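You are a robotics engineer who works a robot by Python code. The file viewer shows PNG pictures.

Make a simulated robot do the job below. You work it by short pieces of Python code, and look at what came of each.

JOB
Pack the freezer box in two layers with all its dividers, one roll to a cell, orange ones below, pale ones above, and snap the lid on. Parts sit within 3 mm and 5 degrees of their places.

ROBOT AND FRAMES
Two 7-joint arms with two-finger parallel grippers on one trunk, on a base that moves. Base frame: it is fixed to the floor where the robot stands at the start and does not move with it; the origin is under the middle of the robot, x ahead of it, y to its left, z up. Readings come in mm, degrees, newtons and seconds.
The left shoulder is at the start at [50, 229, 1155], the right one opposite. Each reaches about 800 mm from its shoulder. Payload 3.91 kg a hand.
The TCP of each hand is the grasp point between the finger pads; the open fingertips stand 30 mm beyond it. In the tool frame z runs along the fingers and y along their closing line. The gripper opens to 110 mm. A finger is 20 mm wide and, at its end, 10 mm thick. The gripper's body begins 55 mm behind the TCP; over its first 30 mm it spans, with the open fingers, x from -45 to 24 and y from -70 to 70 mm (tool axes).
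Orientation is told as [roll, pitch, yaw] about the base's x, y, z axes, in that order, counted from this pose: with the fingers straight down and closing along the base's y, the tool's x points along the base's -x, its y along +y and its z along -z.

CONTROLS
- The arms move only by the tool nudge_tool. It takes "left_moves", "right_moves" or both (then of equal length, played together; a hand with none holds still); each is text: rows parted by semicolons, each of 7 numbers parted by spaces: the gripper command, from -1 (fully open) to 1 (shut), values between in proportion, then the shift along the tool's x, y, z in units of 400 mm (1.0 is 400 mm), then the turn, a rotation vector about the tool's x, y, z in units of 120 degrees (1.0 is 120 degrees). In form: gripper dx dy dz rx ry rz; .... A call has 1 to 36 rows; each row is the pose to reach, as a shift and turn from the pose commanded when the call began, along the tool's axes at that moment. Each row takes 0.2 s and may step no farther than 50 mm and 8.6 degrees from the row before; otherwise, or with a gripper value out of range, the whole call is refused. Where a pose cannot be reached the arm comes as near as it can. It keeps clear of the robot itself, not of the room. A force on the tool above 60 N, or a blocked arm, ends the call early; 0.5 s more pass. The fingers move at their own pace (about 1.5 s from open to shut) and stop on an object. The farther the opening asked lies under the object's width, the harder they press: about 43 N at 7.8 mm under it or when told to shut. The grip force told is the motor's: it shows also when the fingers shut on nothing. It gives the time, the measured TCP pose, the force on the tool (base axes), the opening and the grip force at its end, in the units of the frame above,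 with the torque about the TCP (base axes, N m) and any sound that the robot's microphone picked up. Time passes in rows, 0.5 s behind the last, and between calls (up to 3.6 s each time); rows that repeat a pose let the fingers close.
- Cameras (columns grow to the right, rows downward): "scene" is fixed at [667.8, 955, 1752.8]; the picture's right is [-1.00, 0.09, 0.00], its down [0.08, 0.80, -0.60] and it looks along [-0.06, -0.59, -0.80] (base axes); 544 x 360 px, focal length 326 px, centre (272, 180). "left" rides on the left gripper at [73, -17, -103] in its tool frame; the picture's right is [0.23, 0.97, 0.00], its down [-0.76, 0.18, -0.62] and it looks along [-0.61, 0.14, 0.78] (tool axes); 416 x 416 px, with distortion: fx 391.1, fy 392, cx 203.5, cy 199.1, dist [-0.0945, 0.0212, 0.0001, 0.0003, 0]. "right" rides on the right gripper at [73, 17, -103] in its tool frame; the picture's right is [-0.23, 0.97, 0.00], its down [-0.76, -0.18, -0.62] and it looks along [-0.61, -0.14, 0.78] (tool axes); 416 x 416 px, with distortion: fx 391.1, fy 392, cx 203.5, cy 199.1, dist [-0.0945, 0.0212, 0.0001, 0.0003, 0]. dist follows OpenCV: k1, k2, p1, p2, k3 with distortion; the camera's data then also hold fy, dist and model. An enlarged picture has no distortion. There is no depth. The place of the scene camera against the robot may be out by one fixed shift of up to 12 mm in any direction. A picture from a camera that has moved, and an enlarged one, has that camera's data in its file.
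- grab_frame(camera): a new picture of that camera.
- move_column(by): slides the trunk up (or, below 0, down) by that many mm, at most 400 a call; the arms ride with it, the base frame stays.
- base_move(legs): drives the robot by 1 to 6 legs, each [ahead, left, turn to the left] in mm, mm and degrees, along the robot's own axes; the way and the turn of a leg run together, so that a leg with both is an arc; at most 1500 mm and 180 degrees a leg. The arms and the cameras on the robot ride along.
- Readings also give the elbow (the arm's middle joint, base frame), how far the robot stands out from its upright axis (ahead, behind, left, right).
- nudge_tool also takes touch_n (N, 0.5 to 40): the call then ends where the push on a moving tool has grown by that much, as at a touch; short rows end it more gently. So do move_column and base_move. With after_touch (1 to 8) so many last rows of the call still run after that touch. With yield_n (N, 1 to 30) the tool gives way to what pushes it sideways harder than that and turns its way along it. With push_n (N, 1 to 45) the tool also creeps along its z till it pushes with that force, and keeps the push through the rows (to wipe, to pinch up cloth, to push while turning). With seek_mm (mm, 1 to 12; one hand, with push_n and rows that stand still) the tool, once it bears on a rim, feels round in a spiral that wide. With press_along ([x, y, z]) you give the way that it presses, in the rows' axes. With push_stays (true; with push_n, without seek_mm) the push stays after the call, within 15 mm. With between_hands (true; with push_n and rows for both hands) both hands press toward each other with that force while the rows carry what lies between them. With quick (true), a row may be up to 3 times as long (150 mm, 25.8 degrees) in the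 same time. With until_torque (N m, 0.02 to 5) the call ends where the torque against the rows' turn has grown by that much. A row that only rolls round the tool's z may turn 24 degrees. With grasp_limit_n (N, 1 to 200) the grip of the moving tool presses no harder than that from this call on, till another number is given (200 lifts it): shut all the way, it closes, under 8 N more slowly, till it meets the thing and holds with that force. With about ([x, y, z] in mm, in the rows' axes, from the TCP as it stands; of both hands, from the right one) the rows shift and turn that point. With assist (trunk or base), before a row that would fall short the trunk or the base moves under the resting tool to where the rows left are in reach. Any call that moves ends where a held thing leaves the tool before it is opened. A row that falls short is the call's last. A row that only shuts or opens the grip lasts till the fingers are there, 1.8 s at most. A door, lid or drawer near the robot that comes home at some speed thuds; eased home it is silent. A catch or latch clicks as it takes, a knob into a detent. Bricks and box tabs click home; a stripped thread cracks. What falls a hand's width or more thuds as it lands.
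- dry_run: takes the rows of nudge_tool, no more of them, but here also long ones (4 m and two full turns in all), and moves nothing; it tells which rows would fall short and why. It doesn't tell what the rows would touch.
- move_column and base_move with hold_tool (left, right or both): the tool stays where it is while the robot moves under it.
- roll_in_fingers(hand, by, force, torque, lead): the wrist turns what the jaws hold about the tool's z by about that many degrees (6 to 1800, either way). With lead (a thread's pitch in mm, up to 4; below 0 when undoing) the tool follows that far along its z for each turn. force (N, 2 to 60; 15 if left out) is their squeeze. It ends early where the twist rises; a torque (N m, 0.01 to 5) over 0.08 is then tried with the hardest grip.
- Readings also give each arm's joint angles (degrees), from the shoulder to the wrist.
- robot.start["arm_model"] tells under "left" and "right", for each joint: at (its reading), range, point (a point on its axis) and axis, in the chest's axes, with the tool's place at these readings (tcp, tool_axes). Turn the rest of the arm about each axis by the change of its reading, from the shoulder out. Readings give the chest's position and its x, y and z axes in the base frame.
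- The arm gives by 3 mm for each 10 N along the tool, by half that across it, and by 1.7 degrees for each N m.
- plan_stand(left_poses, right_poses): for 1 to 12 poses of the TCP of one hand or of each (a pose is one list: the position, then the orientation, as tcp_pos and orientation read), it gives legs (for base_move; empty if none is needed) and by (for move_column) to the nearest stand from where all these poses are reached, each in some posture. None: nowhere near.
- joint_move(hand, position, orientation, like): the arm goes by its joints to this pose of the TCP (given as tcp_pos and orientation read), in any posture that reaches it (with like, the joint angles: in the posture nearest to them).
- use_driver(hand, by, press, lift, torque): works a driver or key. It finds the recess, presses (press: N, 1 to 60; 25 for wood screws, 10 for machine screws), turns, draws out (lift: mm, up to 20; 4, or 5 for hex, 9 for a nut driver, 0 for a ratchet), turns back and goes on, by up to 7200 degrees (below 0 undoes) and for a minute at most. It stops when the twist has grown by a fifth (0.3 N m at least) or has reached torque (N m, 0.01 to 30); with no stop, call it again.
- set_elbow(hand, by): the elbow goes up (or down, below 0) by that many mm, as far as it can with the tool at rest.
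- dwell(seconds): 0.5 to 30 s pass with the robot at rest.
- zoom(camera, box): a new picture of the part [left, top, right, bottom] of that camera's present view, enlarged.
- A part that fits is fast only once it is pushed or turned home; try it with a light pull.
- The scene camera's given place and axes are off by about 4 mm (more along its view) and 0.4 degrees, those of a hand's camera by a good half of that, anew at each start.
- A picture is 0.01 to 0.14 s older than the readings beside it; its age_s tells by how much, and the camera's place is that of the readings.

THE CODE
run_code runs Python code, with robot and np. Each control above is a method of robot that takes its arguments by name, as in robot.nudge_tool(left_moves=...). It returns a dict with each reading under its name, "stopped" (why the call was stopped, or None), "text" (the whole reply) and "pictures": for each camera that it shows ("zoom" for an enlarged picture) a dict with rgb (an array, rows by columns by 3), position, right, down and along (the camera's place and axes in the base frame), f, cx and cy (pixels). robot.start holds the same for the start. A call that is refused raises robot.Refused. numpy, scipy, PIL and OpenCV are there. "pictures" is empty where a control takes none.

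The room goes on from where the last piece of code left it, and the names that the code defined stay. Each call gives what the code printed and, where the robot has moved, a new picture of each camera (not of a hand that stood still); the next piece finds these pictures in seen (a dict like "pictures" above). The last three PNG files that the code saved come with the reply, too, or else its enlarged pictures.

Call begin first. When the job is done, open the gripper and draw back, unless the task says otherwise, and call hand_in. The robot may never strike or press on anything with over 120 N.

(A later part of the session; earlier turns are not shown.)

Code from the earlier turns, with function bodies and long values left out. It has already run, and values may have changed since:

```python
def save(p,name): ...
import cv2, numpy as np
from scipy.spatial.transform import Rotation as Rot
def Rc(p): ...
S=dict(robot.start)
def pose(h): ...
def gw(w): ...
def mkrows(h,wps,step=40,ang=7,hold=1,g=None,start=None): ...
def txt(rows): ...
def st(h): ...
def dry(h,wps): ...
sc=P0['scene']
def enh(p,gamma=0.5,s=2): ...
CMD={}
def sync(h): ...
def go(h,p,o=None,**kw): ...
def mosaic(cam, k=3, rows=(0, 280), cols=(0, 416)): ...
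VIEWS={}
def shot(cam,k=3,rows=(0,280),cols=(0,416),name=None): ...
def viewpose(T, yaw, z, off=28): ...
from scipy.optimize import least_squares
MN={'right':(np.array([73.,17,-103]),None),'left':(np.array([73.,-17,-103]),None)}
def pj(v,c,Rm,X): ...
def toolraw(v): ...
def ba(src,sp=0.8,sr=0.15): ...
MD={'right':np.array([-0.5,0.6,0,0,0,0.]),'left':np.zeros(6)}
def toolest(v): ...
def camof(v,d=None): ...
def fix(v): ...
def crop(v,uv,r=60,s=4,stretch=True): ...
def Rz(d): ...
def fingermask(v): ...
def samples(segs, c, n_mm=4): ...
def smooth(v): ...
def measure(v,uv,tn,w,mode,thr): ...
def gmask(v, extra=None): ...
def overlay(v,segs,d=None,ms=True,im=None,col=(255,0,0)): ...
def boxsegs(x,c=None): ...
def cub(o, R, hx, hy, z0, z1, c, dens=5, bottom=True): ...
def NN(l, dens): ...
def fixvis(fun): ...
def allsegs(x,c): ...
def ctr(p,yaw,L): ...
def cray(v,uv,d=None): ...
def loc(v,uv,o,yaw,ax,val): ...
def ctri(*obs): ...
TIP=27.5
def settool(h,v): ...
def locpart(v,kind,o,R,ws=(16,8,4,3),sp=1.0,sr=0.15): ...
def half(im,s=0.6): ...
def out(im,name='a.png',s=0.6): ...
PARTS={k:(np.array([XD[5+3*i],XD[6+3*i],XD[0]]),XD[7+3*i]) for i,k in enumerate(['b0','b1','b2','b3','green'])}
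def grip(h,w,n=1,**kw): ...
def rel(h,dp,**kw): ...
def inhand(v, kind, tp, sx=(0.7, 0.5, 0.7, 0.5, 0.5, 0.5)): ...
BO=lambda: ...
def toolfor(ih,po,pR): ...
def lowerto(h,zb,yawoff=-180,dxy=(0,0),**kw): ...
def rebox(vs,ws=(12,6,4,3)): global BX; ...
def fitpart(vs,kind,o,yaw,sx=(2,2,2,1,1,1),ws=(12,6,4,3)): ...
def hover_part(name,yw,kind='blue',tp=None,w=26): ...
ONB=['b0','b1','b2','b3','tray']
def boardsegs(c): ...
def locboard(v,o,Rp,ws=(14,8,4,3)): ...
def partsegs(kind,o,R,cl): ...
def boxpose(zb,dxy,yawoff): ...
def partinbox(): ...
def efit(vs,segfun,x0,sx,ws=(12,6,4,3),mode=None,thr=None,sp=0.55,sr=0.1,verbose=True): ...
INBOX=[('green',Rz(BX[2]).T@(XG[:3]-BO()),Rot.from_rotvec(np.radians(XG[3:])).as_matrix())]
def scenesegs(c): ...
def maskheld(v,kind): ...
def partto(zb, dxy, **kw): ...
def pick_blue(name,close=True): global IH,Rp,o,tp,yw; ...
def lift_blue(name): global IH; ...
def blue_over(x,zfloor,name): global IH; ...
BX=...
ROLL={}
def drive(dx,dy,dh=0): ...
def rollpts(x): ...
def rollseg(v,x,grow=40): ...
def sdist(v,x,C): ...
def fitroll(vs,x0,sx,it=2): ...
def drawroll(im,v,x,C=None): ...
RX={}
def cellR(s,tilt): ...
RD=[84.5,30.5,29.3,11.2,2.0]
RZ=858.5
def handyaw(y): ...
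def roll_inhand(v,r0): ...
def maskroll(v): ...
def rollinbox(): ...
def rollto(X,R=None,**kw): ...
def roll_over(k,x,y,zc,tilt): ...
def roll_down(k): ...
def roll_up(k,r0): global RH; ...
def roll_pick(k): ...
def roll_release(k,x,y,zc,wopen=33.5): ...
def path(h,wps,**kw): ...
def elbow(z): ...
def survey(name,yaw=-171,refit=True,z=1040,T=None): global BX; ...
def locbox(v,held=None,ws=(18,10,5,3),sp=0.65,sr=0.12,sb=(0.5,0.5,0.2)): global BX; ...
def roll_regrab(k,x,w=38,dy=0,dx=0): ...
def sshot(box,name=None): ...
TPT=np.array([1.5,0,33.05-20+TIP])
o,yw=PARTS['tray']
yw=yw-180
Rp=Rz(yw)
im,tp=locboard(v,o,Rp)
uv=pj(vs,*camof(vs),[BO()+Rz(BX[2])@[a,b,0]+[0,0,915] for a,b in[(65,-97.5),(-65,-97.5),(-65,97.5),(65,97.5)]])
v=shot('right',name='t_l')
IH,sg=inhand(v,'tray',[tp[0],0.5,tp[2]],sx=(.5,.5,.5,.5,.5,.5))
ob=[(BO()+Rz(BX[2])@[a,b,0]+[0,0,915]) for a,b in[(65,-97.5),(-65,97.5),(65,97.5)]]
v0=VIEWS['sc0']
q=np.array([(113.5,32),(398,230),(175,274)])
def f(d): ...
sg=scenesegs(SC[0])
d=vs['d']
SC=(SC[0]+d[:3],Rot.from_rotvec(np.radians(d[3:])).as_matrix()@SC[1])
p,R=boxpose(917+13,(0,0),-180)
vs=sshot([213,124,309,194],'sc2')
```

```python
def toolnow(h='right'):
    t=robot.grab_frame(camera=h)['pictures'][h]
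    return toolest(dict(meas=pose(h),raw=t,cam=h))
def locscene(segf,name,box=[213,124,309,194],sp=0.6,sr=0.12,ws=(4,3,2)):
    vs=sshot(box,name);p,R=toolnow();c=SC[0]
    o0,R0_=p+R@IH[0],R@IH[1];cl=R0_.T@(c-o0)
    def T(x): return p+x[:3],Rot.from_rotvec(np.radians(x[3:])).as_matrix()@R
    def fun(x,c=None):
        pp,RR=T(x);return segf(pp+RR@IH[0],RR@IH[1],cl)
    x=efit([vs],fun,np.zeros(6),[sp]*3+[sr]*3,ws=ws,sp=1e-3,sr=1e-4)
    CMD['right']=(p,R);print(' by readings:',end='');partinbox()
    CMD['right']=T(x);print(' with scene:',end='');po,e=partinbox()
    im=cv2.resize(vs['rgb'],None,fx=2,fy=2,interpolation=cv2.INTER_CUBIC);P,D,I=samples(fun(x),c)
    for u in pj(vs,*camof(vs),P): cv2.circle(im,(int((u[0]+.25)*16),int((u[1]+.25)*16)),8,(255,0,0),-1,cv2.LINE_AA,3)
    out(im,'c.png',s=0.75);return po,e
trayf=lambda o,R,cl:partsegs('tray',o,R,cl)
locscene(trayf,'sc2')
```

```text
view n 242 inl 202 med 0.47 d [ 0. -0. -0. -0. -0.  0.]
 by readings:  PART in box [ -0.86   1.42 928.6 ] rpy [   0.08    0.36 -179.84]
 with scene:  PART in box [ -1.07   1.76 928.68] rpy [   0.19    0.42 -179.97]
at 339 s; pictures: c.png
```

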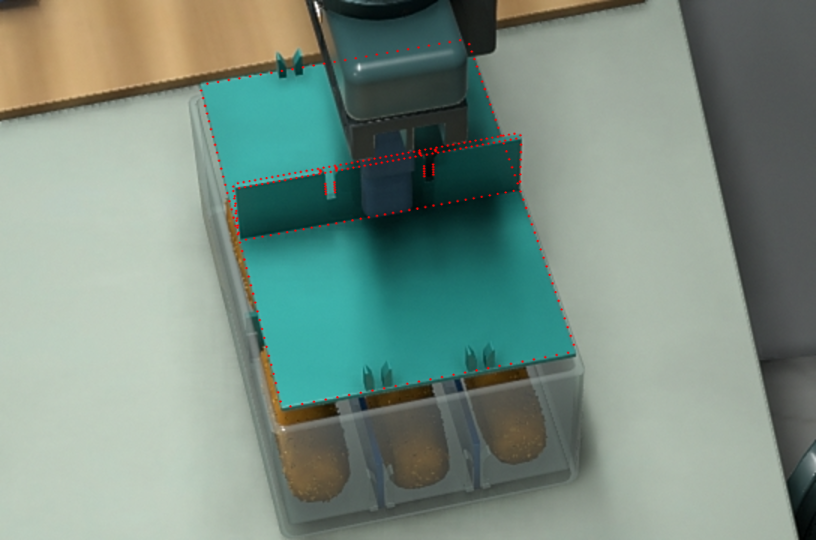

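```python
partto(927,(0.2,0.3),step=1.5,hold=0,quiet=True)
partto(922,(0.2,0.3),step=1.5,hold=2,touch_n=3)
locscene(trayf,'sc3')
```

```text
[341.3] right pos [650.9 222.2 964.1] ori [   0.1    0.4 -171.1] F [-0.3  0.4 -0.7] T [ 0.   -0.01 -0.01] w 2.2 gf 42.8 stop: None
   err [-0.86 -1.7   0.48] [0.09 0.05 0.14] elbow [673.3, -76.2, 1138.3] chestz 1193.3
  view n 240 inl 214 med 0.43 d [ 0. -0.  0. -0. -0.  0.]
 by readings:  PART in box [ -0.18  -0.31 922.16] rpy [   0.02    0.4  -179.83]
 with scene:  PART in box [ -0.24   0.28 921.95] rpy [   0.13    0.47 -179.96]
at 341 s; pictures: scene, right, c.png
```

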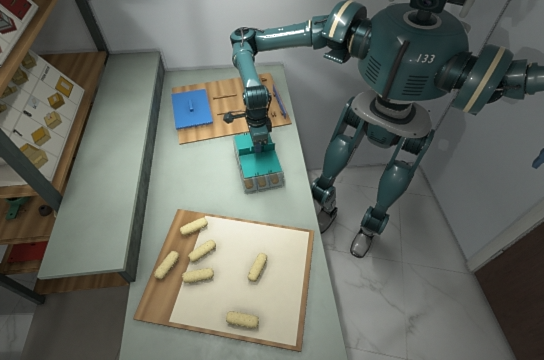

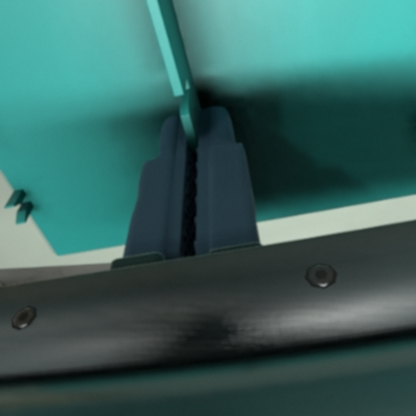

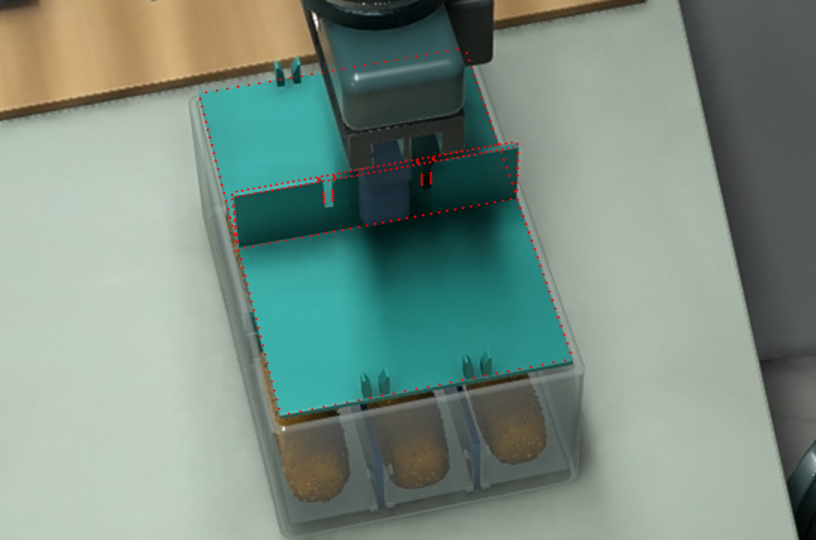

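```python
partto(908,(0.1,0.3),step=1.5,hold=1,touch_n=4)
if not S['stopped']:
    partto(888,(0.1,0.3),step=2.5,hold=0,touch_n=5)
if not S['stopped']:
    partto(874,(0.1,0.3),step=1.2,hold=2,touch_n=6)
locscene(trayf,'sc4')
```

```text
[343.7] right pos [651.8 221.3 950.8] ori [   0.1    0.2 -171.1] F [-2.2 -0.7  0.2] T [0.06 0.03 0.21] w 2.2 gf 43.2 stop: None
   err [ 0.17 -2.53  1.18] [-0.02  0.29  0.13] elbow [668.8, -81.0, 1137.7] chestz 1193.3
[345.7] right pos [653.1 222.6 929.8] ori [   0.1    0.2 -171.1] F [-1.4  0.  -1.1] T [0.05 0.05 0.16] w 2.2 gf 43.3 stop: None
   err [ 1.47 -1.23  0.18] [-0.02  0.29  0.13] elbow [666.3, -76.0, 1126.6] chestz 1193.3
[348.6] right pos [651.8 221.6 921.5] ori [   0.    -0.1 -171.1] F [-0.2 -0.2  0.9] T [-0.01  0.12  0.02] w 2.2 gf 43.2 stop: stopped in row 12 (right hand): the force on the tool changed by as much as was asked; the commanded pose now lies on the row's line, as far along as the tool got
   err [ 0.17 -2.23  5.88] [0.03 0.61 0.13] elbow [667.5, -77.1, 1126.0] chestz 1193.2
  view n 232 inl 186 med 0.48 d [ 0. -0.  0. -0.  0.  0.]
 by readings:  PART in box [  0.97  -0.38 879.72] rpy [   0.03   -0.12 -179.84]
 with scene:  PART in box [  1.06   0.13 879.57] rpy [   0.13   -0.05 -179.93]
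at 349 s; pictures: scene, right, c.png
```

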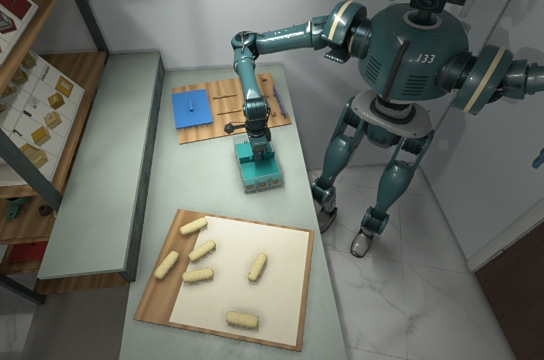

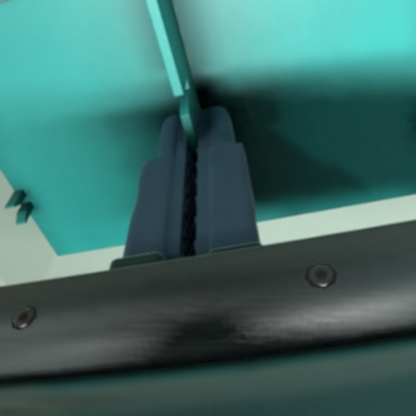

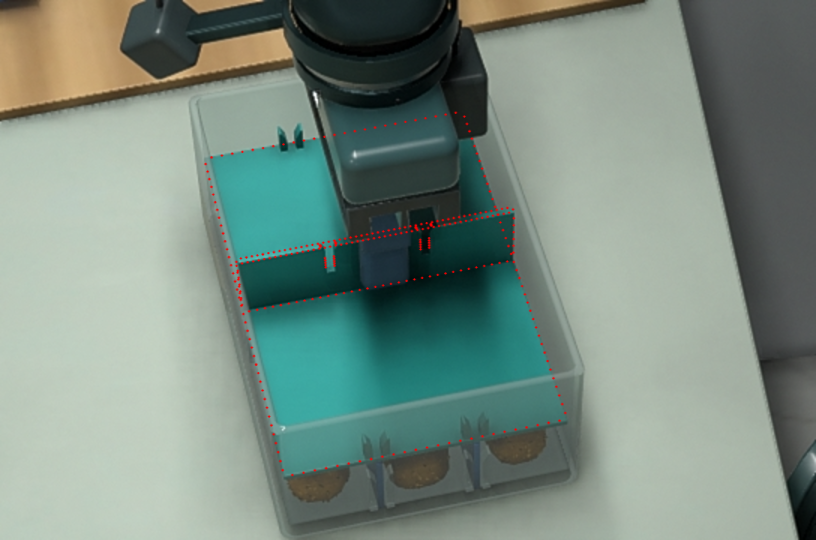

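```python
grip('right',18,n=3)
rel('right',(0,0,35),step=12,hold=0,quiet=True);rel('right',(0,0,50),hold=0,quiet=True)
LOWER=INBOX
INBOX=[('tray',np.array([0.5,0.2,879.6]),np.eye(3))]
survey('s4',yaw=-171)
```

```text
[349.5] right pos [651.8 221.6 921.5] ori [   0.    -0.1 -171.1] F [ 0.2 -0.2  0.5] T [ 0.03 -0.03  0.01] w 18.2 gf 0.1 stop: None
  view n 117 inl 102 med 0.43 d [ 0.02 -0.02  0.07 -0.05  0.15  0.  ]
box [652.96 224.75   8.94 915.1   65.25  97.66   1.93] moved [-0.55  0.56 -0.11 -0.02]
  view n 280 inl 223 med 0.31 d [-0.  0. -0.  0. -0. -0.]
tray [  1.97  -0.73 880.06] [-0.17  0.38  0.18]
[77.6, 57.0, -66.5, 93.3, -96.1, 103.5, 75.1] [676.0, -57.2, 1162.1]
at 353 s; pictures: scene, right, a.png
```

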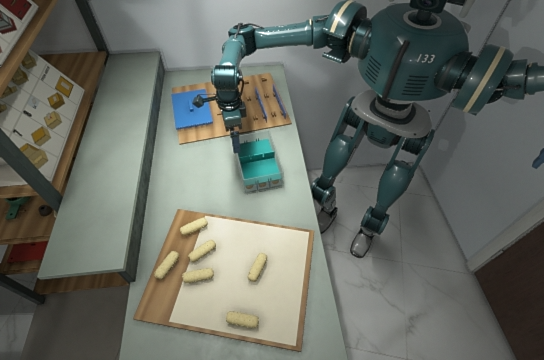

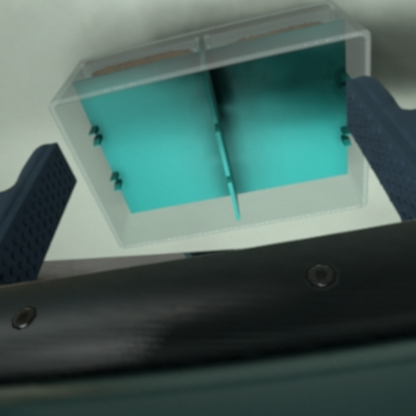

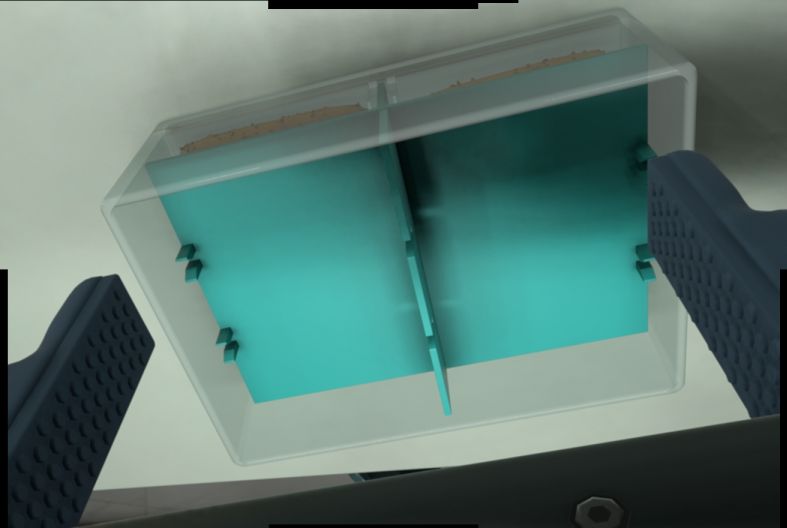

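```python
_bs=boxsegs
def boxsegs(x,c=None):
    s=_bs(x)
    if c is None: return s
    cl=Rz(BX[2]).T@(c-BO())
    keep=[cl[0]>-70,cl[0]<70,cl[1]>-102,cl[1]<102]
    return [a for a,k in zip(s,keep) if k]
def scenesegs(c):
    sg=boxsegs(BX,c);B=Rz(BX[2])
    for kind,o,R in INBOX:
        o=BO()+B@o;R=B@R;sg=sg+partsegs(kind,o,R,R.T@(c-o))
    return sg
def jointfit(vs,ws=(8,4,3),sz=.7):
    global BX,INBOX
    n=len(INBOX);B0=Rz(BX[2]);o0=BO()
    def fun(x,c):
        bx=BX.copy();bx[:4]+=x[:4];B=Rz(bx[2]);ob=np.array([bx[0],bx[1],0]);sg=boxsegs(bx,c)
        for i,(k,o,R) in enumerate(INBOX):
            d=x[4+6*i:10+6*i];cl=(B0@R).T@(c-(o0+B0@o))
            sg=sg+partsegs(k,ob+B@(o+d[:3]),B@R@Rot.from_rotvec(np.radians(d[3:])).as_matrix(),cl)
        return sg
    for v in vs: v.pop('tool',None) if v['cam']!='scene' else None
    x=efit(vs,fun,np.zeros(4+6*n),[2,2,1,.3]+[1.5,1.5,sz,.7,.5,.5]*n,ws=ws)
    BX=BX.copy();BX[:4]+=x[:4];print('box',BX[:4])
    INBOX=[(k,o+x[4+6*i:7+6*i],R@Rot.from_rotvec(np.radians(x[7+6*i:10+6*i])).as_matrix()) for i,(k,o,R) in enumerate(INBOX)]
    for k,o,R in INBOX: print(k,o,Rot.from_matrix(R).as_euler('xyz',degrees=True))
    if vs[-1]['cam']!='scene': settool('right',vs[-1])
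go('right',viewpose(BO()+[0,0,885],-81,1050),(0,0,-81),hold=3,ang=8,quiet=True)
v=shot('right',name='s5')
BX[:3]=[653.7,224.4,9.0];INBOX=[('tray',np.array([0.8,0.,879.8]),np.eye(3))]
jointfit([VIEWS['s4'],v]);out(overlay(v,scenesegs(camof(v)[0])))
```

```text
view n 348 inl 298 med 0.31 d [-0.46 -0.46 -0.47  0.09 -0.05 -0.01]
  view n 344 inl 282 med 0.21 d [ 0.42  0.45  0.3  -0.07  0.02  0.05]
box [654.22 224.52   9.14 915.26]
tray [  0.8   -0.32 879.19] [ 0.01  0.13 -0.06]
at 356 s; pictures: scene, right, a.png
```

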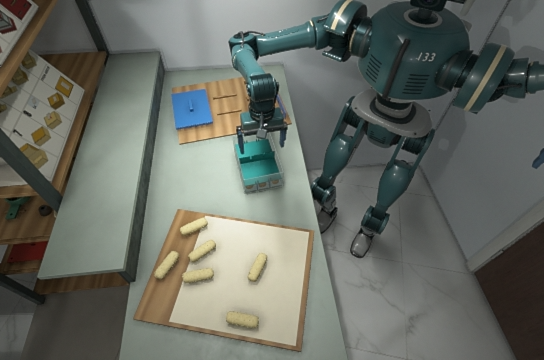

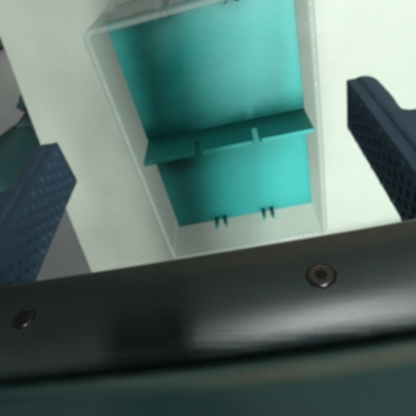

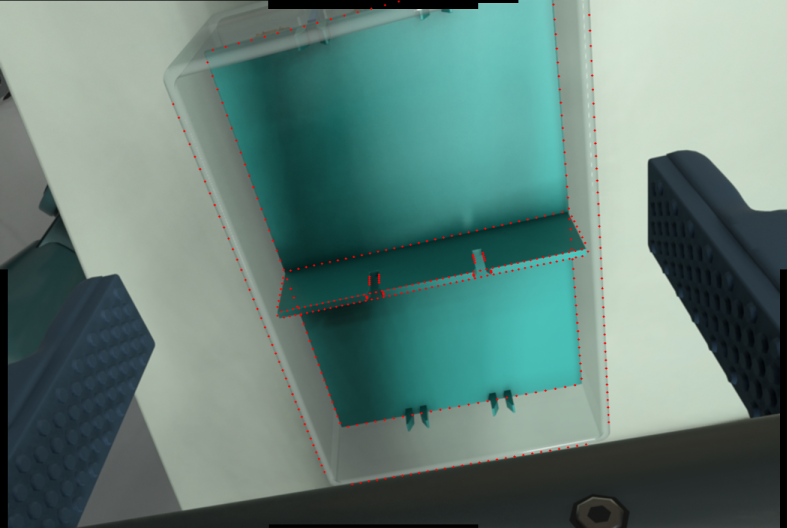

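```python
drive(-70,35)
go('right',(640,60,1020),(0,0,-81),w=24,hold=0,quiet=True)
pick_blue('b2')
```

```text
base [95.5, 109.0, 49.8] stop None
[357.3] right pos [ 571.6  326.7 1050.1] ori [  0.7   0.1 -81. ] F [0.8 0.9 0.3] T [-0.02 -0.02  0.01] w 109.9 gf 0.1 stop: None
  view n 214 inl 193 med 0.15 d [ 0.02 -1.1  -1.3  -0.05  0.04  0.07]
  tool in part frame [22.03 -0.48 75.72] ori [ -0.03   0.01 -79.94]
[365.2] right pos [ 621.4 -108.2  891.2] ori [  0.1   0.  -80. ] F [-0.9  0.1 -0.7] T [ 0.01 -0.02 -0.01] w 24.3 gf 0.1 stop: None
   err [-1.38  1.59  0.93] [ 0.01 -0.13 -0.06] elbow [438.0, -275.6, 1251.8] chestz 1199.2
  view n 159 inl 135 med 0.35 d [ 0.15 -1.76 -0.94 -0.02  0.06  0.03]
  tool in part frame [20.78 -0.29 43.76] ori [  0.     0.05 -79.95]
[64.9, 118.7, -100.5, 115.2, -92.9, 55.4, -53.9]
at 365 s; pictures: scene, right, left, a.png
```

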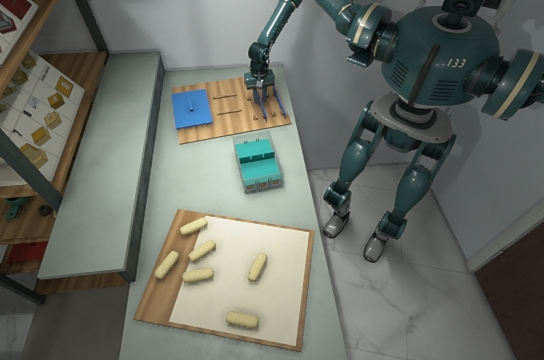

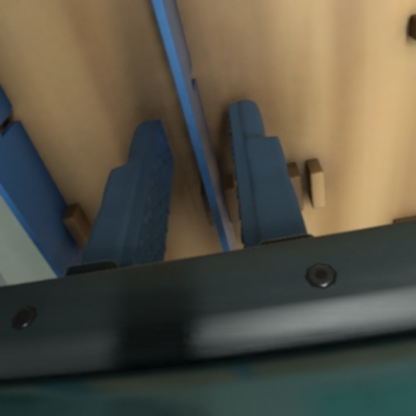

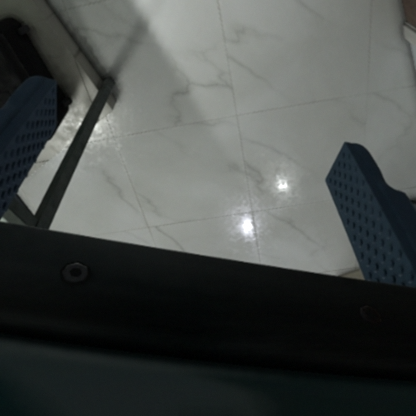

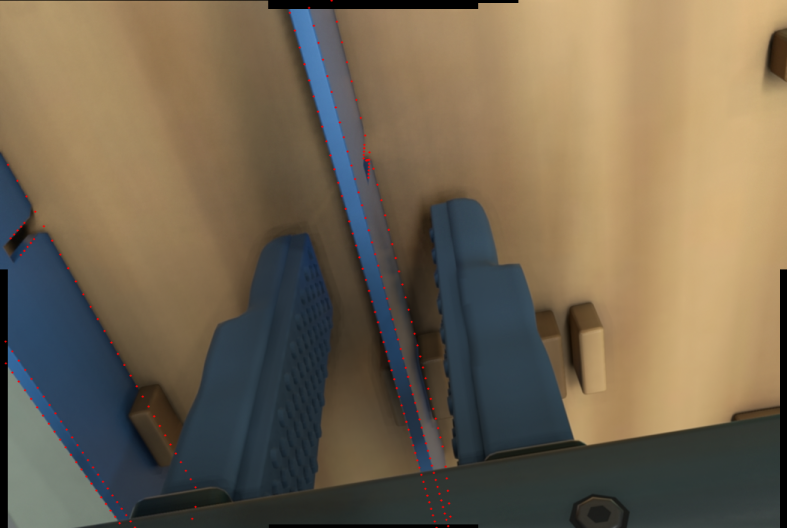

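```python
lift_blue('b2')
def blue_over2(x,y,name):
    global IH
    p,R=boxpose(917+55,(x,y),-90)
    go('right',p,R,hold=0,quiet=True)
    p,R=boxpose(917+25,(x,y),-90);go('right',p,R,step=10,hold=2,quiet=True)
    v=shot('right',name=name+'1');im=locbox(v,'blue');partinbox()
    gmask(v);IH,sg=inhand(v,'blue',-IH[1].T@IH[0],sx=(.4,.3,.3,.3,.2,.3));partinbox()
    partto(930,(x,y),step=6,hold=0,quiet=True)
    partto(920,(x,y),step=4,hold=2,touch_n=4)
    v=shot('right',name=name+'2');im=locbox(v,'blue');partinbox();out(im,s=0.6)
blue_over2(22.35,-0.3,'u')
```

```text
[366.6] right pos [ 621.6 -108.2  891. ] ori [  0.1   0.  -80.1] F [-0.8  0.1 -1.2] T [ 0.01 -0.05 -0.05] w 2.0 gf 42.9 stop: None
[367.7] right pos [ 622.1 -109.5  909.2] ori [  0.1   0.  -80. ] F [-0.5  0.2 -0.5] T [0.   0.   0.01] w 2.0 gf 42.8 stop: None
   err [-0.35  0.12  0.77] [-0.03 -0.1  -0.05] elbow [426.3, -274.4, 1251.3] chestz 1200.9
[369.1] right pos [ 621.3 -108.1  993.5] ori [  0.1   0.  -80. ] F [0.5 0.6 0.3] T [ 0.02  0.   -0.01] w 2.0 gf 42.9 stop: None
   err [-1.08  1.5  -0.08] [-0.03 -0.08 -0.04] elbow [398.3, -289.6, 1268.9] chestz 1198.2
  view n 51 inl 43 med 0.22 d [-0. -0.  0. -0.  0. -0.]
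  in hand: tcp in part [20.98  0.44 43.86] rot [0.11 0.06 0.06]
  view n 215 inl 192 med 0.29 d [ 0.69  0.35 -0.38  0.03  0.1   0.01]
  box adj [-0.41 -0.21 -0.07] tool in box frame [ 26.48 -20.39 983.86] ori [ -0.33  -0.14 -81.02]
  PART in box [ 25.88   0.53 939.97] rpy [ -0.22  -0.08 -90.02]
  view n 52 inl 51 med 0.18 d [ 0. -0. -0. -0.  0. -0.]
  in hand: tcp in part [21.01  0.5  43.86] rot [0.25 0.04 0.1 ]
  PART in box [ 25.92   0.54 939.97] rpy [ -0.08  -0.1  -89.98]
[374.6] right pos [678.  205.8 965.7] ori [ -0.2  -0.1 -80.9] F [-0.2  1.1  0.1] T [ 0.01  0.   -0.01] w 2.0 gf 43.2 stop: None
   err [-1.79 -1.16  1.81] [ 0.06 -0.12  0.12] elbow [599.4, -81.1, 1150.1] chestz 1197.3
  view n 206 inl 177 med 0.29 d [ 0.79 -0.27 -1.08  0.    0.07 -0.01]
  box adj [-0.47  0.16  0.01] tool in box frame [ 22.45 -21.09 965.  ] ori [ -0.29  -0.11 -80.98]
  PART in box [ 21.91  -0.13 921.12] rpy [ -0.03  -0.07 -89.95]
at 375 s; pictures: scene, right, a.png
```

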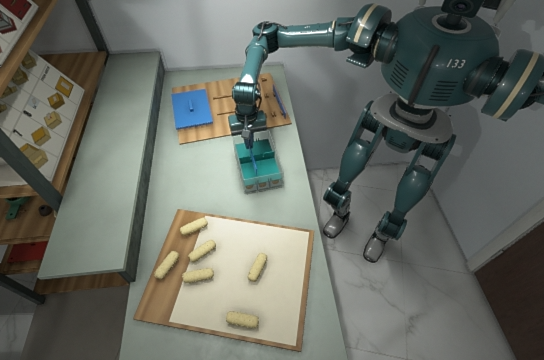

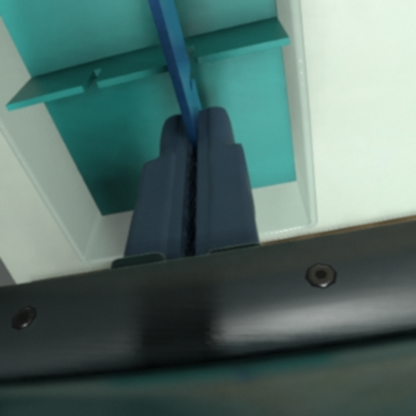

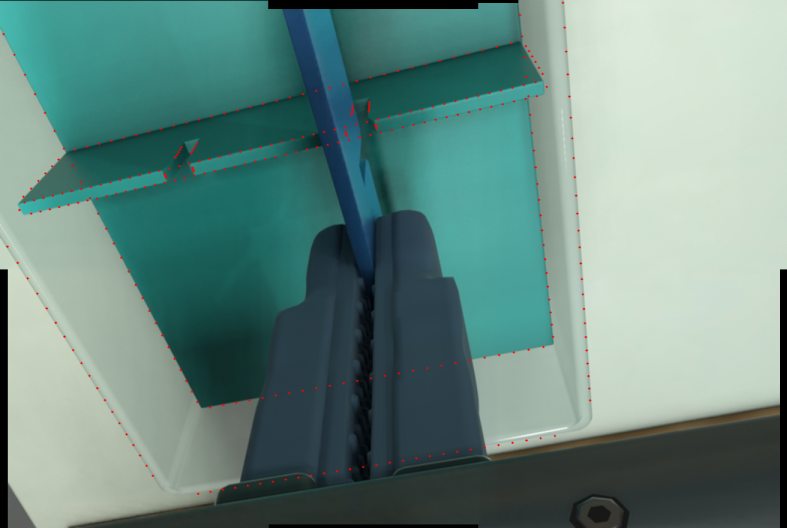

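```python
def blue_home(x,y,name):
    partto(895,(x,y),step=2,hold=0,touch_n=5)
    if not S['stopped']: partto(874,(x,y),step=1.5,hold=2,touch_n=6)
    v=shot('right',name=name+'3');im=locbox(v,'blue');po,e=partinbox();out(im)
    if po[2]<881.3:
        grip('right',16,n=3)
        rel('right',(0,0,30),step=10,hold=0,quiet=True);rel('right',(0,0,50),hold=0,quiet=True)
        INBOX.append(('blue',np.array([x,y,879.8]),Rz(90)));return True
    return False
ok=blue_home(22.2,-0.25,'u');print(ok)
save(robot.zoom(camera='scene',box=[215,125,305,195])['pictures']['zoom'],'c.png')
```

```text
[377.8] right pos [678.6 205.7 937.8] ori [ -0.2  -0.1 -80.9] F [ 0.2  0.2 -0.2] T [-0.01  0.02  0.  ] w 2.0 gf 43.4 stop: None
   err [-0.55 -1.42 -1.08] [ 0.02 -0.08  0.08] elbow [595.5, -80.9, 1144.3] chestz 1197.3
[381.1] right pos [678.8 205.7 923.5] ori [ -0.1  -0.1 -81. ] F [-0.6 -0.1  0.9] T [ 0.1  -0.04  0.01] w 2.0 gf 42.6 stop: stopped in row 14 (right hand): the force on the tool changed by as much as was asked; the commanded pose now lies on the row's line, as far along as the tool got
   err [-0.35 -1.42  5.62] [ 0.03 -0.18 -0.02] elbow [595.2, -79.6, 1142.1] chestz 1197.2
  view n 151 inl 132 med 0.22 d [ 0.28  0.34 -0.4   0.11  0.03  0.  ]
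  box adj [-0.16 -0.2  -0.03] tool in box frame [ 23.07 -21.3  923.47] ori [ -0.18   0.04 -81.02]
  PART in box [ 22.61  -0.23 879.64] rpy [  0.07   0.07 -89.97]
[382.0] right pos [679.9 207.1 922.9] ori [ -0.1  -0.1 -81. ] F [ 0.3  0.8 -0.8] T [ 0.    0.01 -0.01] w 15.9 gf 0.1 stop: None
True
at 384 s; pictures: scene, right, a.png, c.png
```

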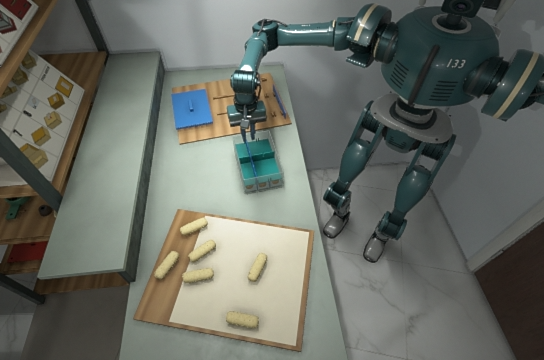

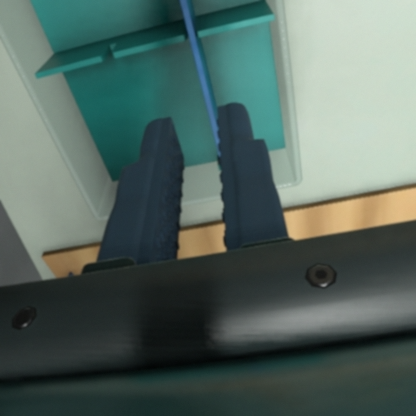

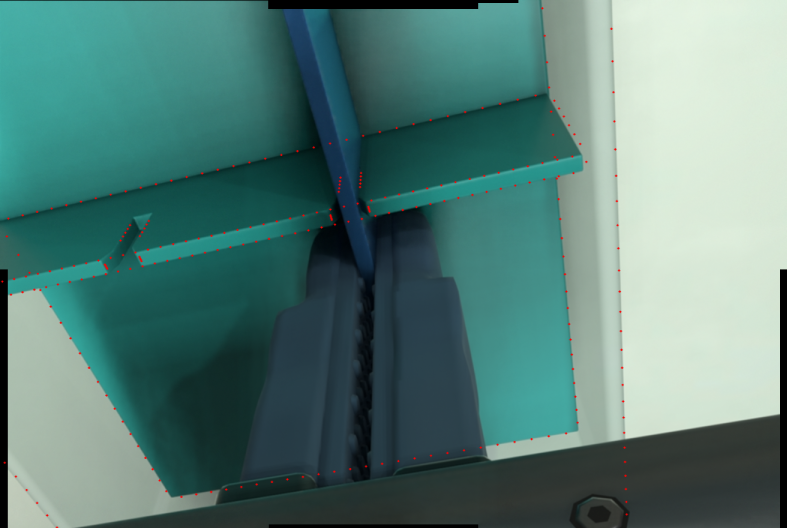

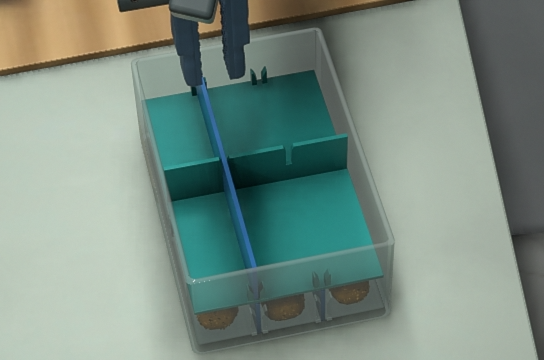

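```python
pick_blue('b3')
```

```text
view n 144 inl 120 med 0.25 d [-0.42 -1.87 -0.02 -0.08  0.14  0.01]
  tool in part frame [22.32 -0.13 76.2 ] ori [ -0.12  -0.22 -79.99]
[389.8] right pos [ 546.9 -122.8  890.8] ori [  0.1  -0.2 -80. ] F [-0.1  0.2 -0.1] T [ 0.   -0.05  0.  ] w 24.1 gf 0.0 stop: None
   err [-0.75  0.14  0.53] [ 0.06 -0.21 -0.01] elbow [388.5, -290.1, 1272.4] chestz 1197.5
  view n 119 inl 97 med 0.34 d [ 0.4  -0.87 -0.32 -0.05  0.15  0.08]
  tool in part frame [21.19 -0.79 43.17] ori [ -0.11  -0.25 -79.93]
[63.8, 129.2, -106.5, 129.0, -101.4, 51.2, -48.8]
at 390 s; pictures: scene, right, a.png
```

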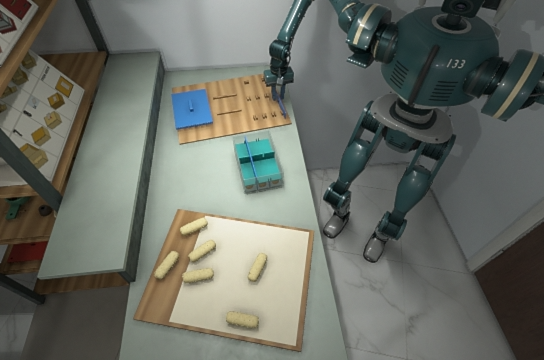

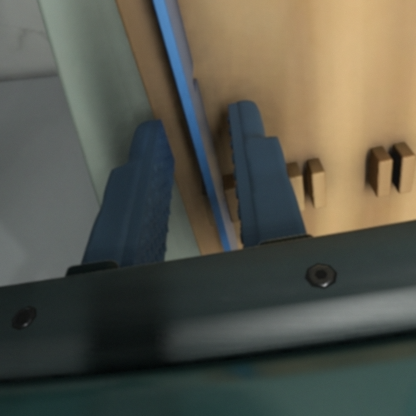

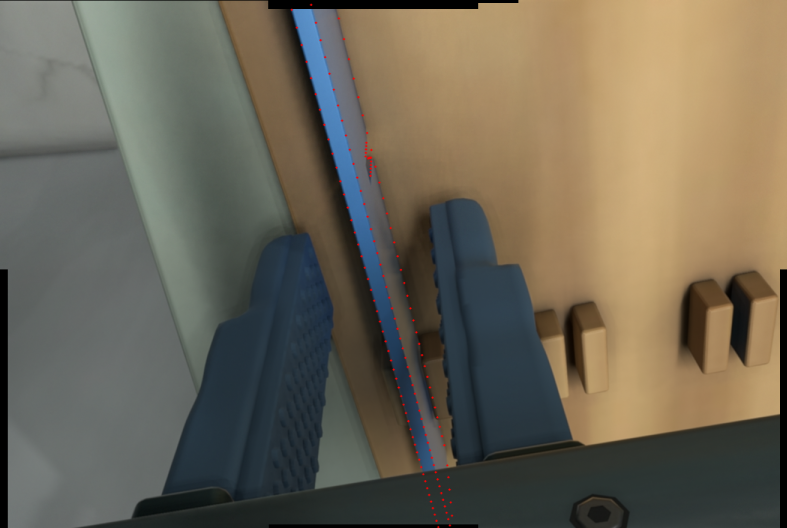

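```python
lift_blue('b3')
blue_over2(-20.75,-0.3,'w')
```

```text
[391.6] right pos [ 547.3 -122.8  890.9] ori [  0.2  -0.2 -80.1] F [ 1.3 -0.1 -0.1] T [ 0.01 -0.04 -0.05] w 1.8 gf 43.4 stop: None
[392.8] right pos [ 546.3 -122.6  909.9] ori [  0.2  -0.3 -79.8] F [-0.2 -0.1 -1.2] T [ 0.02 -0.01  0.02] w 1.8 gf 43.5 stop: None
   err [-0.6   0.66  2.06] [ 0.   -0.31  0.13] elbow [373.9, -288.0, 1281.4] chestz 1197.5
[394.2] right pos [ 543.8 -122.1  990.5] ori [  0.2  -0.3 -79.8] F [ 0.  -0.1  0.5] T [-0.01  0.01  0.01] w 1.8 gf 42.9 stop: None
   err [-2.98  1.03 -2.75] [ 0.   -0.25  0.11] elbow [327.8, -292.2, 1298.1] chestz 1198.9
  view n 51 inl 50 med 0.22 d [-0. -0.  0. -0.  0. -0.]
  in hand: tcp in part [21.24  0.46 43.18] rot [0.24 0.07 0.17]
  view n 284 inl 167 med 0.64 d [-0.66 -0.45 -0.64  0.04 -0.19  0.02]
  box adj [ 0.39  0.27 -0.05] tool in box frame [-18.92 -22.46 986.51] ori [ -0.14   0.27 -81.1 ]
  PART in box [-19.33  -0.96 943.46] rpy [  0.1    0.34 -89.93]
  view n 53 inl 37 med 0.45 d [ 0.  0. -0. -0.  0. -0.]
  in hand: tcp in part [21.11  0.49 43.13] rot [0.22 0.   0.04]
  PART in box [-19.33  -1.14 943.48] rpy [  0.08   0.27 -90.06]
[399.8] right pos [635.9 199.3 963. ] ori [ -0.3   0.2 -81.1] F [-0.3  0.1  0.1] T [0.01 0.02 0.01] w 1.8 gf 42.9 stop: None
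   err [-0.96 -0.71 -0.03] [-0.09  0.15 -0.  ] elbow [587.7, -96.6, 1140.7] chestz 1199.0
  view n 255 inl 156 med 0.41 d [-0.09 -0.03 -0.59  0.05 -0.23  0.01]
  box adj [ 0.05  0.02 -0.03] tool in box frame [-21.14 -20.96 962.07] ori [ -0.1    0.26 -81.11]
  PART in box [-21.53   0.36 919.04] rpy [  0.12   0.27 -90.04]
at 400 s; pictures: scene, right, a.png
```

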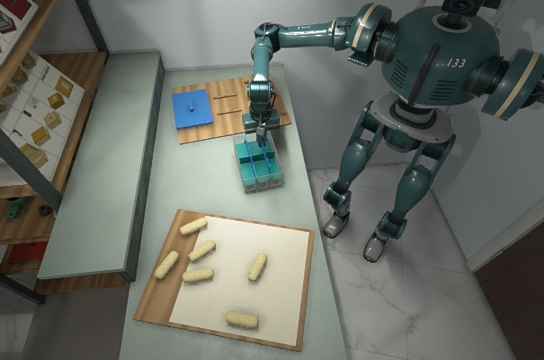

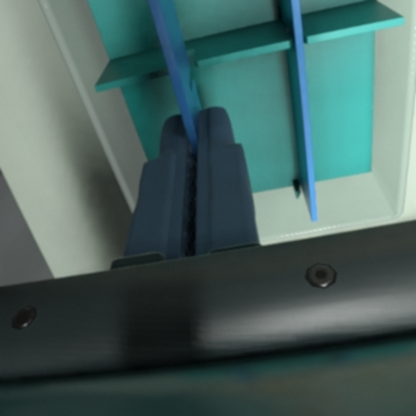

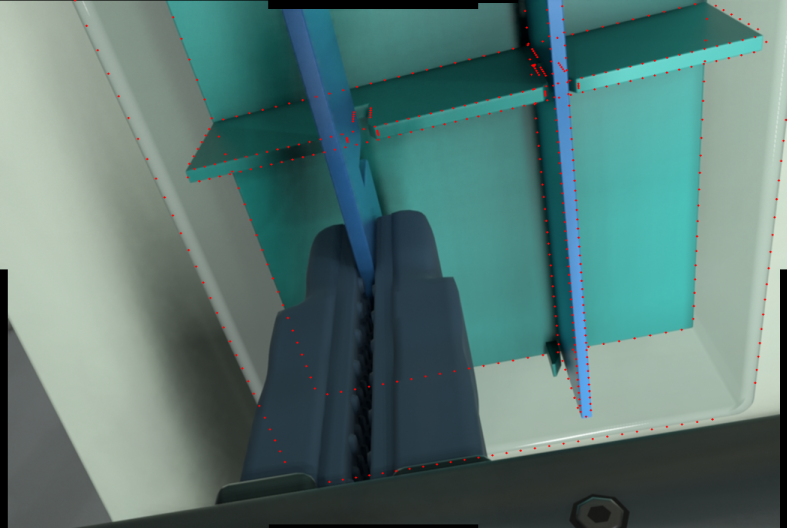

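```python
partto(917,(-20.9,-0.2),step=1.5,hold=0,touch_n=4,quiet=True)
ok=blue_home(-20.9,-0.2,'w');print(ok)
if ok:
    go('right',viewpose(BO()+[-5,0,885],-171,1045),(0,0,-171),w=110,hold=3,ang=8,quiet=True)
    va=shot('right',name='s6')
    go('right',viewpose(BO()+[0,5,885],-81,1060),(0,0,-81),hold=3,ang=8,quiet=True)
    v=shot('right',name='s7')
    jointfit([va,v]);out(np.vstack([va['rgb'],v['rgb']]),s=0.55)
```

```text
[403.4] right pos [637.  198.6 938.3] ori [ -0.3   0.2 -81.1] F [ 0.8  0.8 -0.7] T [ 0.02  0.01 -0.02] w 1.8 gf 43.1 stop: None
   err [ 0.28 -1.51  0.26] [-0.09  0.19  0.01] elbow [587.4, -99.7, 1134.9] chestz 1199.0
[406.7] right pos [635.9 198.7 923.9] ori [ -0.3  -0.2 -81.2] F [-2.6  0.6  0.4] T [-0.02  0.02  0.05] w 1.8 gf 42.8 stop: stopped in row 14 (right hand): the force on the tool changed by as much as was asked; the commanded pose now lies on the row's line, as far along as the tool got
   err [-0.82 -1.41  6.86] [-0.49  0.12 -0.09] elbow [586.4, -94.3, 1130.5] chestz 1198.9
  view n 198 inl 155 med 0.29 d [-0.12  0.56 -0.77  0.07 -0.18  0.02]
  box adj [ 0.07 -0.33 -0.03] tool in box frame [-20.47 -21.32 923.2 ] ori [ -0.2   -0.13 -81.12]
  PART in box [-20.94  -0.3  880.02] rpy [  0.02  -0.12 -90.03]
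[407.6] right pos [638.8 198.8 923.8] ori [ -0.3  -0.1 -81.2] F [1.3 0.1 0. ] T [ 0.    0.   -0.03] w 15.9 gf 0.0 stop: None
True
  view n 738 inl 684 med 0.14 d [-0.51 -0.65  0.24  0.06  0.05  0.08]
  view n 782 inl 696 med 0.25 d [ 0.48  0.64 -1.24 -0.01  0.02 -0.03]
box [654.04 224.33   9.1  915.43]
tray [  0.95  -0.7  879.53] [ 0.04 -0.1  -0.01]
blue [ 22.91  -1.08 879.91] [-0.26 -0.   90.  ]
blue [-20.44  -1.01 880.02] [-0.13  0.02 90.01]
at 416 s; pictures: scene, right, a.png
```

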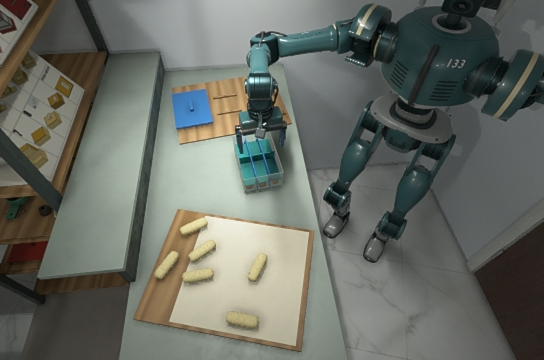

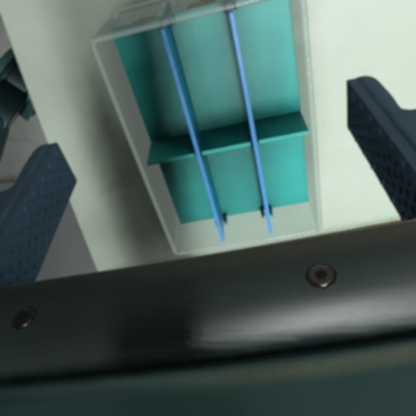

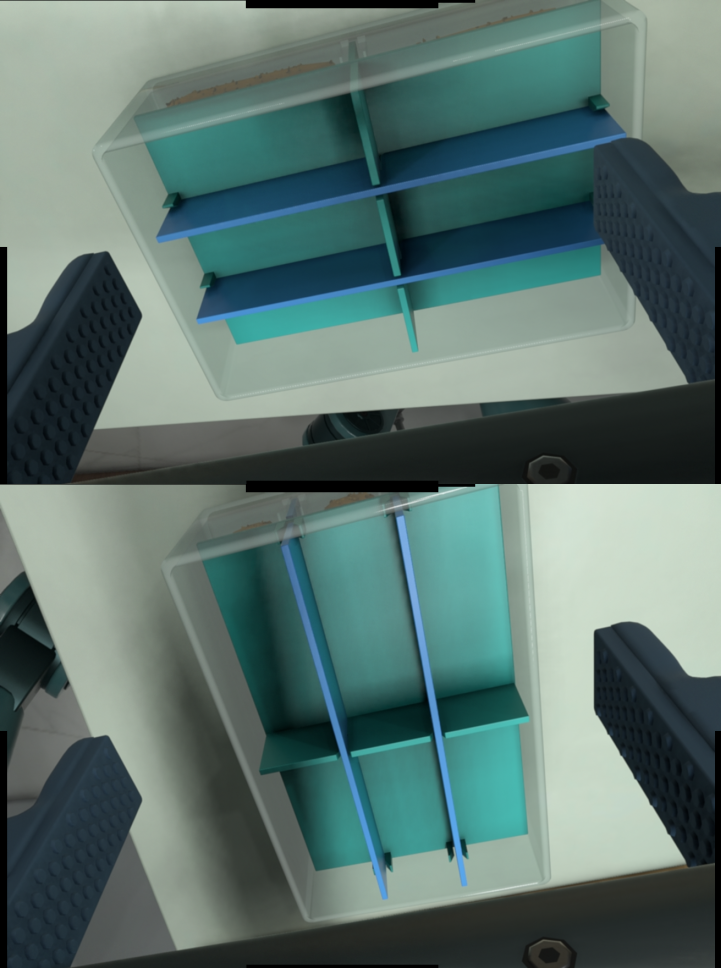

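```python
for k in ['p1','p2','p3','p4']:
    c,y=ROLL[k];RX[k]=np.array([c[0]+1,c[1],RZ,y-2]+RD)
LEFT=['p1','p2','p3','p4','p5','p6']
def clear(k,w=48):
    x=RX[k];F=np.array([(a,s*(w/2+b),0) for a in(-11,0,11) for b in(0,10.5) for s in(-1,1)])@Rz(x[3]).T+x[:3];m=99
    for j in LEFT:
        if j!=k:
            q=(F-RX[j][:3])@Rz(RX[j][3]);m=min(m,(np.hypot(np.maximum(abs(q[:,0])-30,0),q[:,1])-15.5).min())
    return m
print({k:round(clear(k),1) for k in LEFT})
go('right',(700,200,1040),(0,0,-90),w=70,hold=0,quiet=True)
drive(65,360)
print(S['right_joint angles'],S['right_elbow'])
roll_pick('p5');LEFT.remove('p5')
roll_over('p5',43.3,-49.0,922.5,5)
print(S['right_joint angles'])
```

```text
{'p1': np.float64(32.7), 'p2': np.float64(23.1), 'p3': np.float64(23.2), 'p4': np.float64(11.7), 'p5': np.float64(86.3), 'p6': np.float64(63.2)}
base [162.9, 464.4, 49.5] stop None
[419.3] right pos [ 771.   552.2 1039.6] ori [  0.1   0.3 -90.4] F [ 0.3  0.  -0.3] T [ 0.03 -0.01  0.  ] w 69.8 gf 0.1 stop: None
[74.5, 67.2, -64.3, 93.1, -95.4, 101.4, -16.0] [668.1, 276.2, 1171.4]
  roll [677.5  597.33 858.56  60.68  84.65  30.51  29.35  11.19   2.  ] med px [1.0] [159]
[425.5] right pos [676.  594.4 884.2] ori [   0.    0. -119.] F [-0.4  0.3  0. ] T [-0.02  0.04 -0.01] w 48.1 gf 0.1 stop: None
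   err [-0.77 -1.62  2.5 ] [0.   0.   0.26] elbow [662.7, 297.9, 1109.2] chestz 1198.1
  roll [677.54 596.85 859.19  60.7   84.7   30.18  29.38  11.18   2.  ] med px [1.8] [400]
  roll in tool [ 1.4   0.5  23.86] dyaw -0.27588574431308643
[427.1] right pos [676.2 594.2 884. ] ori [   0.    0. -119.] F [-0.6  0.8  0.1] T [0.03 0.02 0.01] w 29.8 gf 11.9 stop: None
[427.8] right pos [676.2 594.2 884. ] ori [   0.    0. -119.] F [0.6 0.4 0.8] T [0.03 0.02 0.01] w 29.9 gf 5.4 stop: None
[429.9] right pos [675.1 593.5 971.6] ori [   0.    0. -119.] F [ 0.1  0.2 -0.4] T [ 0.02 -0.01 -0.01] w 29.9 gf 5.9 stop: None
   err [-1.52 -2.   -0.02] [0.   0.   0.21] elbow [668.9, 293.6, 1137.8] chestz 1198.1
  roll [ 676.04  595.24  948.14 -118.95   84.68   30.25   29.27   11.16    2.  ] med px [2.2] [252]
  roll in tool [ 1.59 -0.2  23.41] dyaw 0.015649541405224454
  view n 182 inl 170 med 0.23 d [-0.05 -0.26  0.24 -0.05 -0.04  0.01]
  box adj [ 0.03  0.16 -0.01] tool in box frame [ 43.58 -49.88 974.84] ori [  4.87  -0.16 -80.86]
  ROLL in box [ 45.36 -48.36 951.49] axis [-0.  1. -0.]
[435.8] right pos [700.6 184.  955.5] ori [  4.8  -0.3 -80.8] F [ 0.   0.2 -0.6] T [-0.01 -0.01  0.02] w 29.9 gf 5.2 stop: None
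   err [-2.45  2.83 -0.35] [-0.14  0.05  0.06] elbow [435.7, 58.3, 1260.9] chestz 1195.7
  view n 202 inl 188 med 0.23 d [ 0.31 -0.44 -0.3   0.01 -0.06 -0.01]
  box adj [-0.18  0.26  0.03] tool in box frame [ 40.36 -48.78 955.24] ori [  4.86  -0.25 -80.85]
  ROLL in box [ 42.14 -47.29 931.89] axis [-0.  1. -0.]
[69.3, 132.4, -94.3, 114.5, -87.2, 62.1, -68.1]
at 436 s; pictures: scene, right, left, a.png
```

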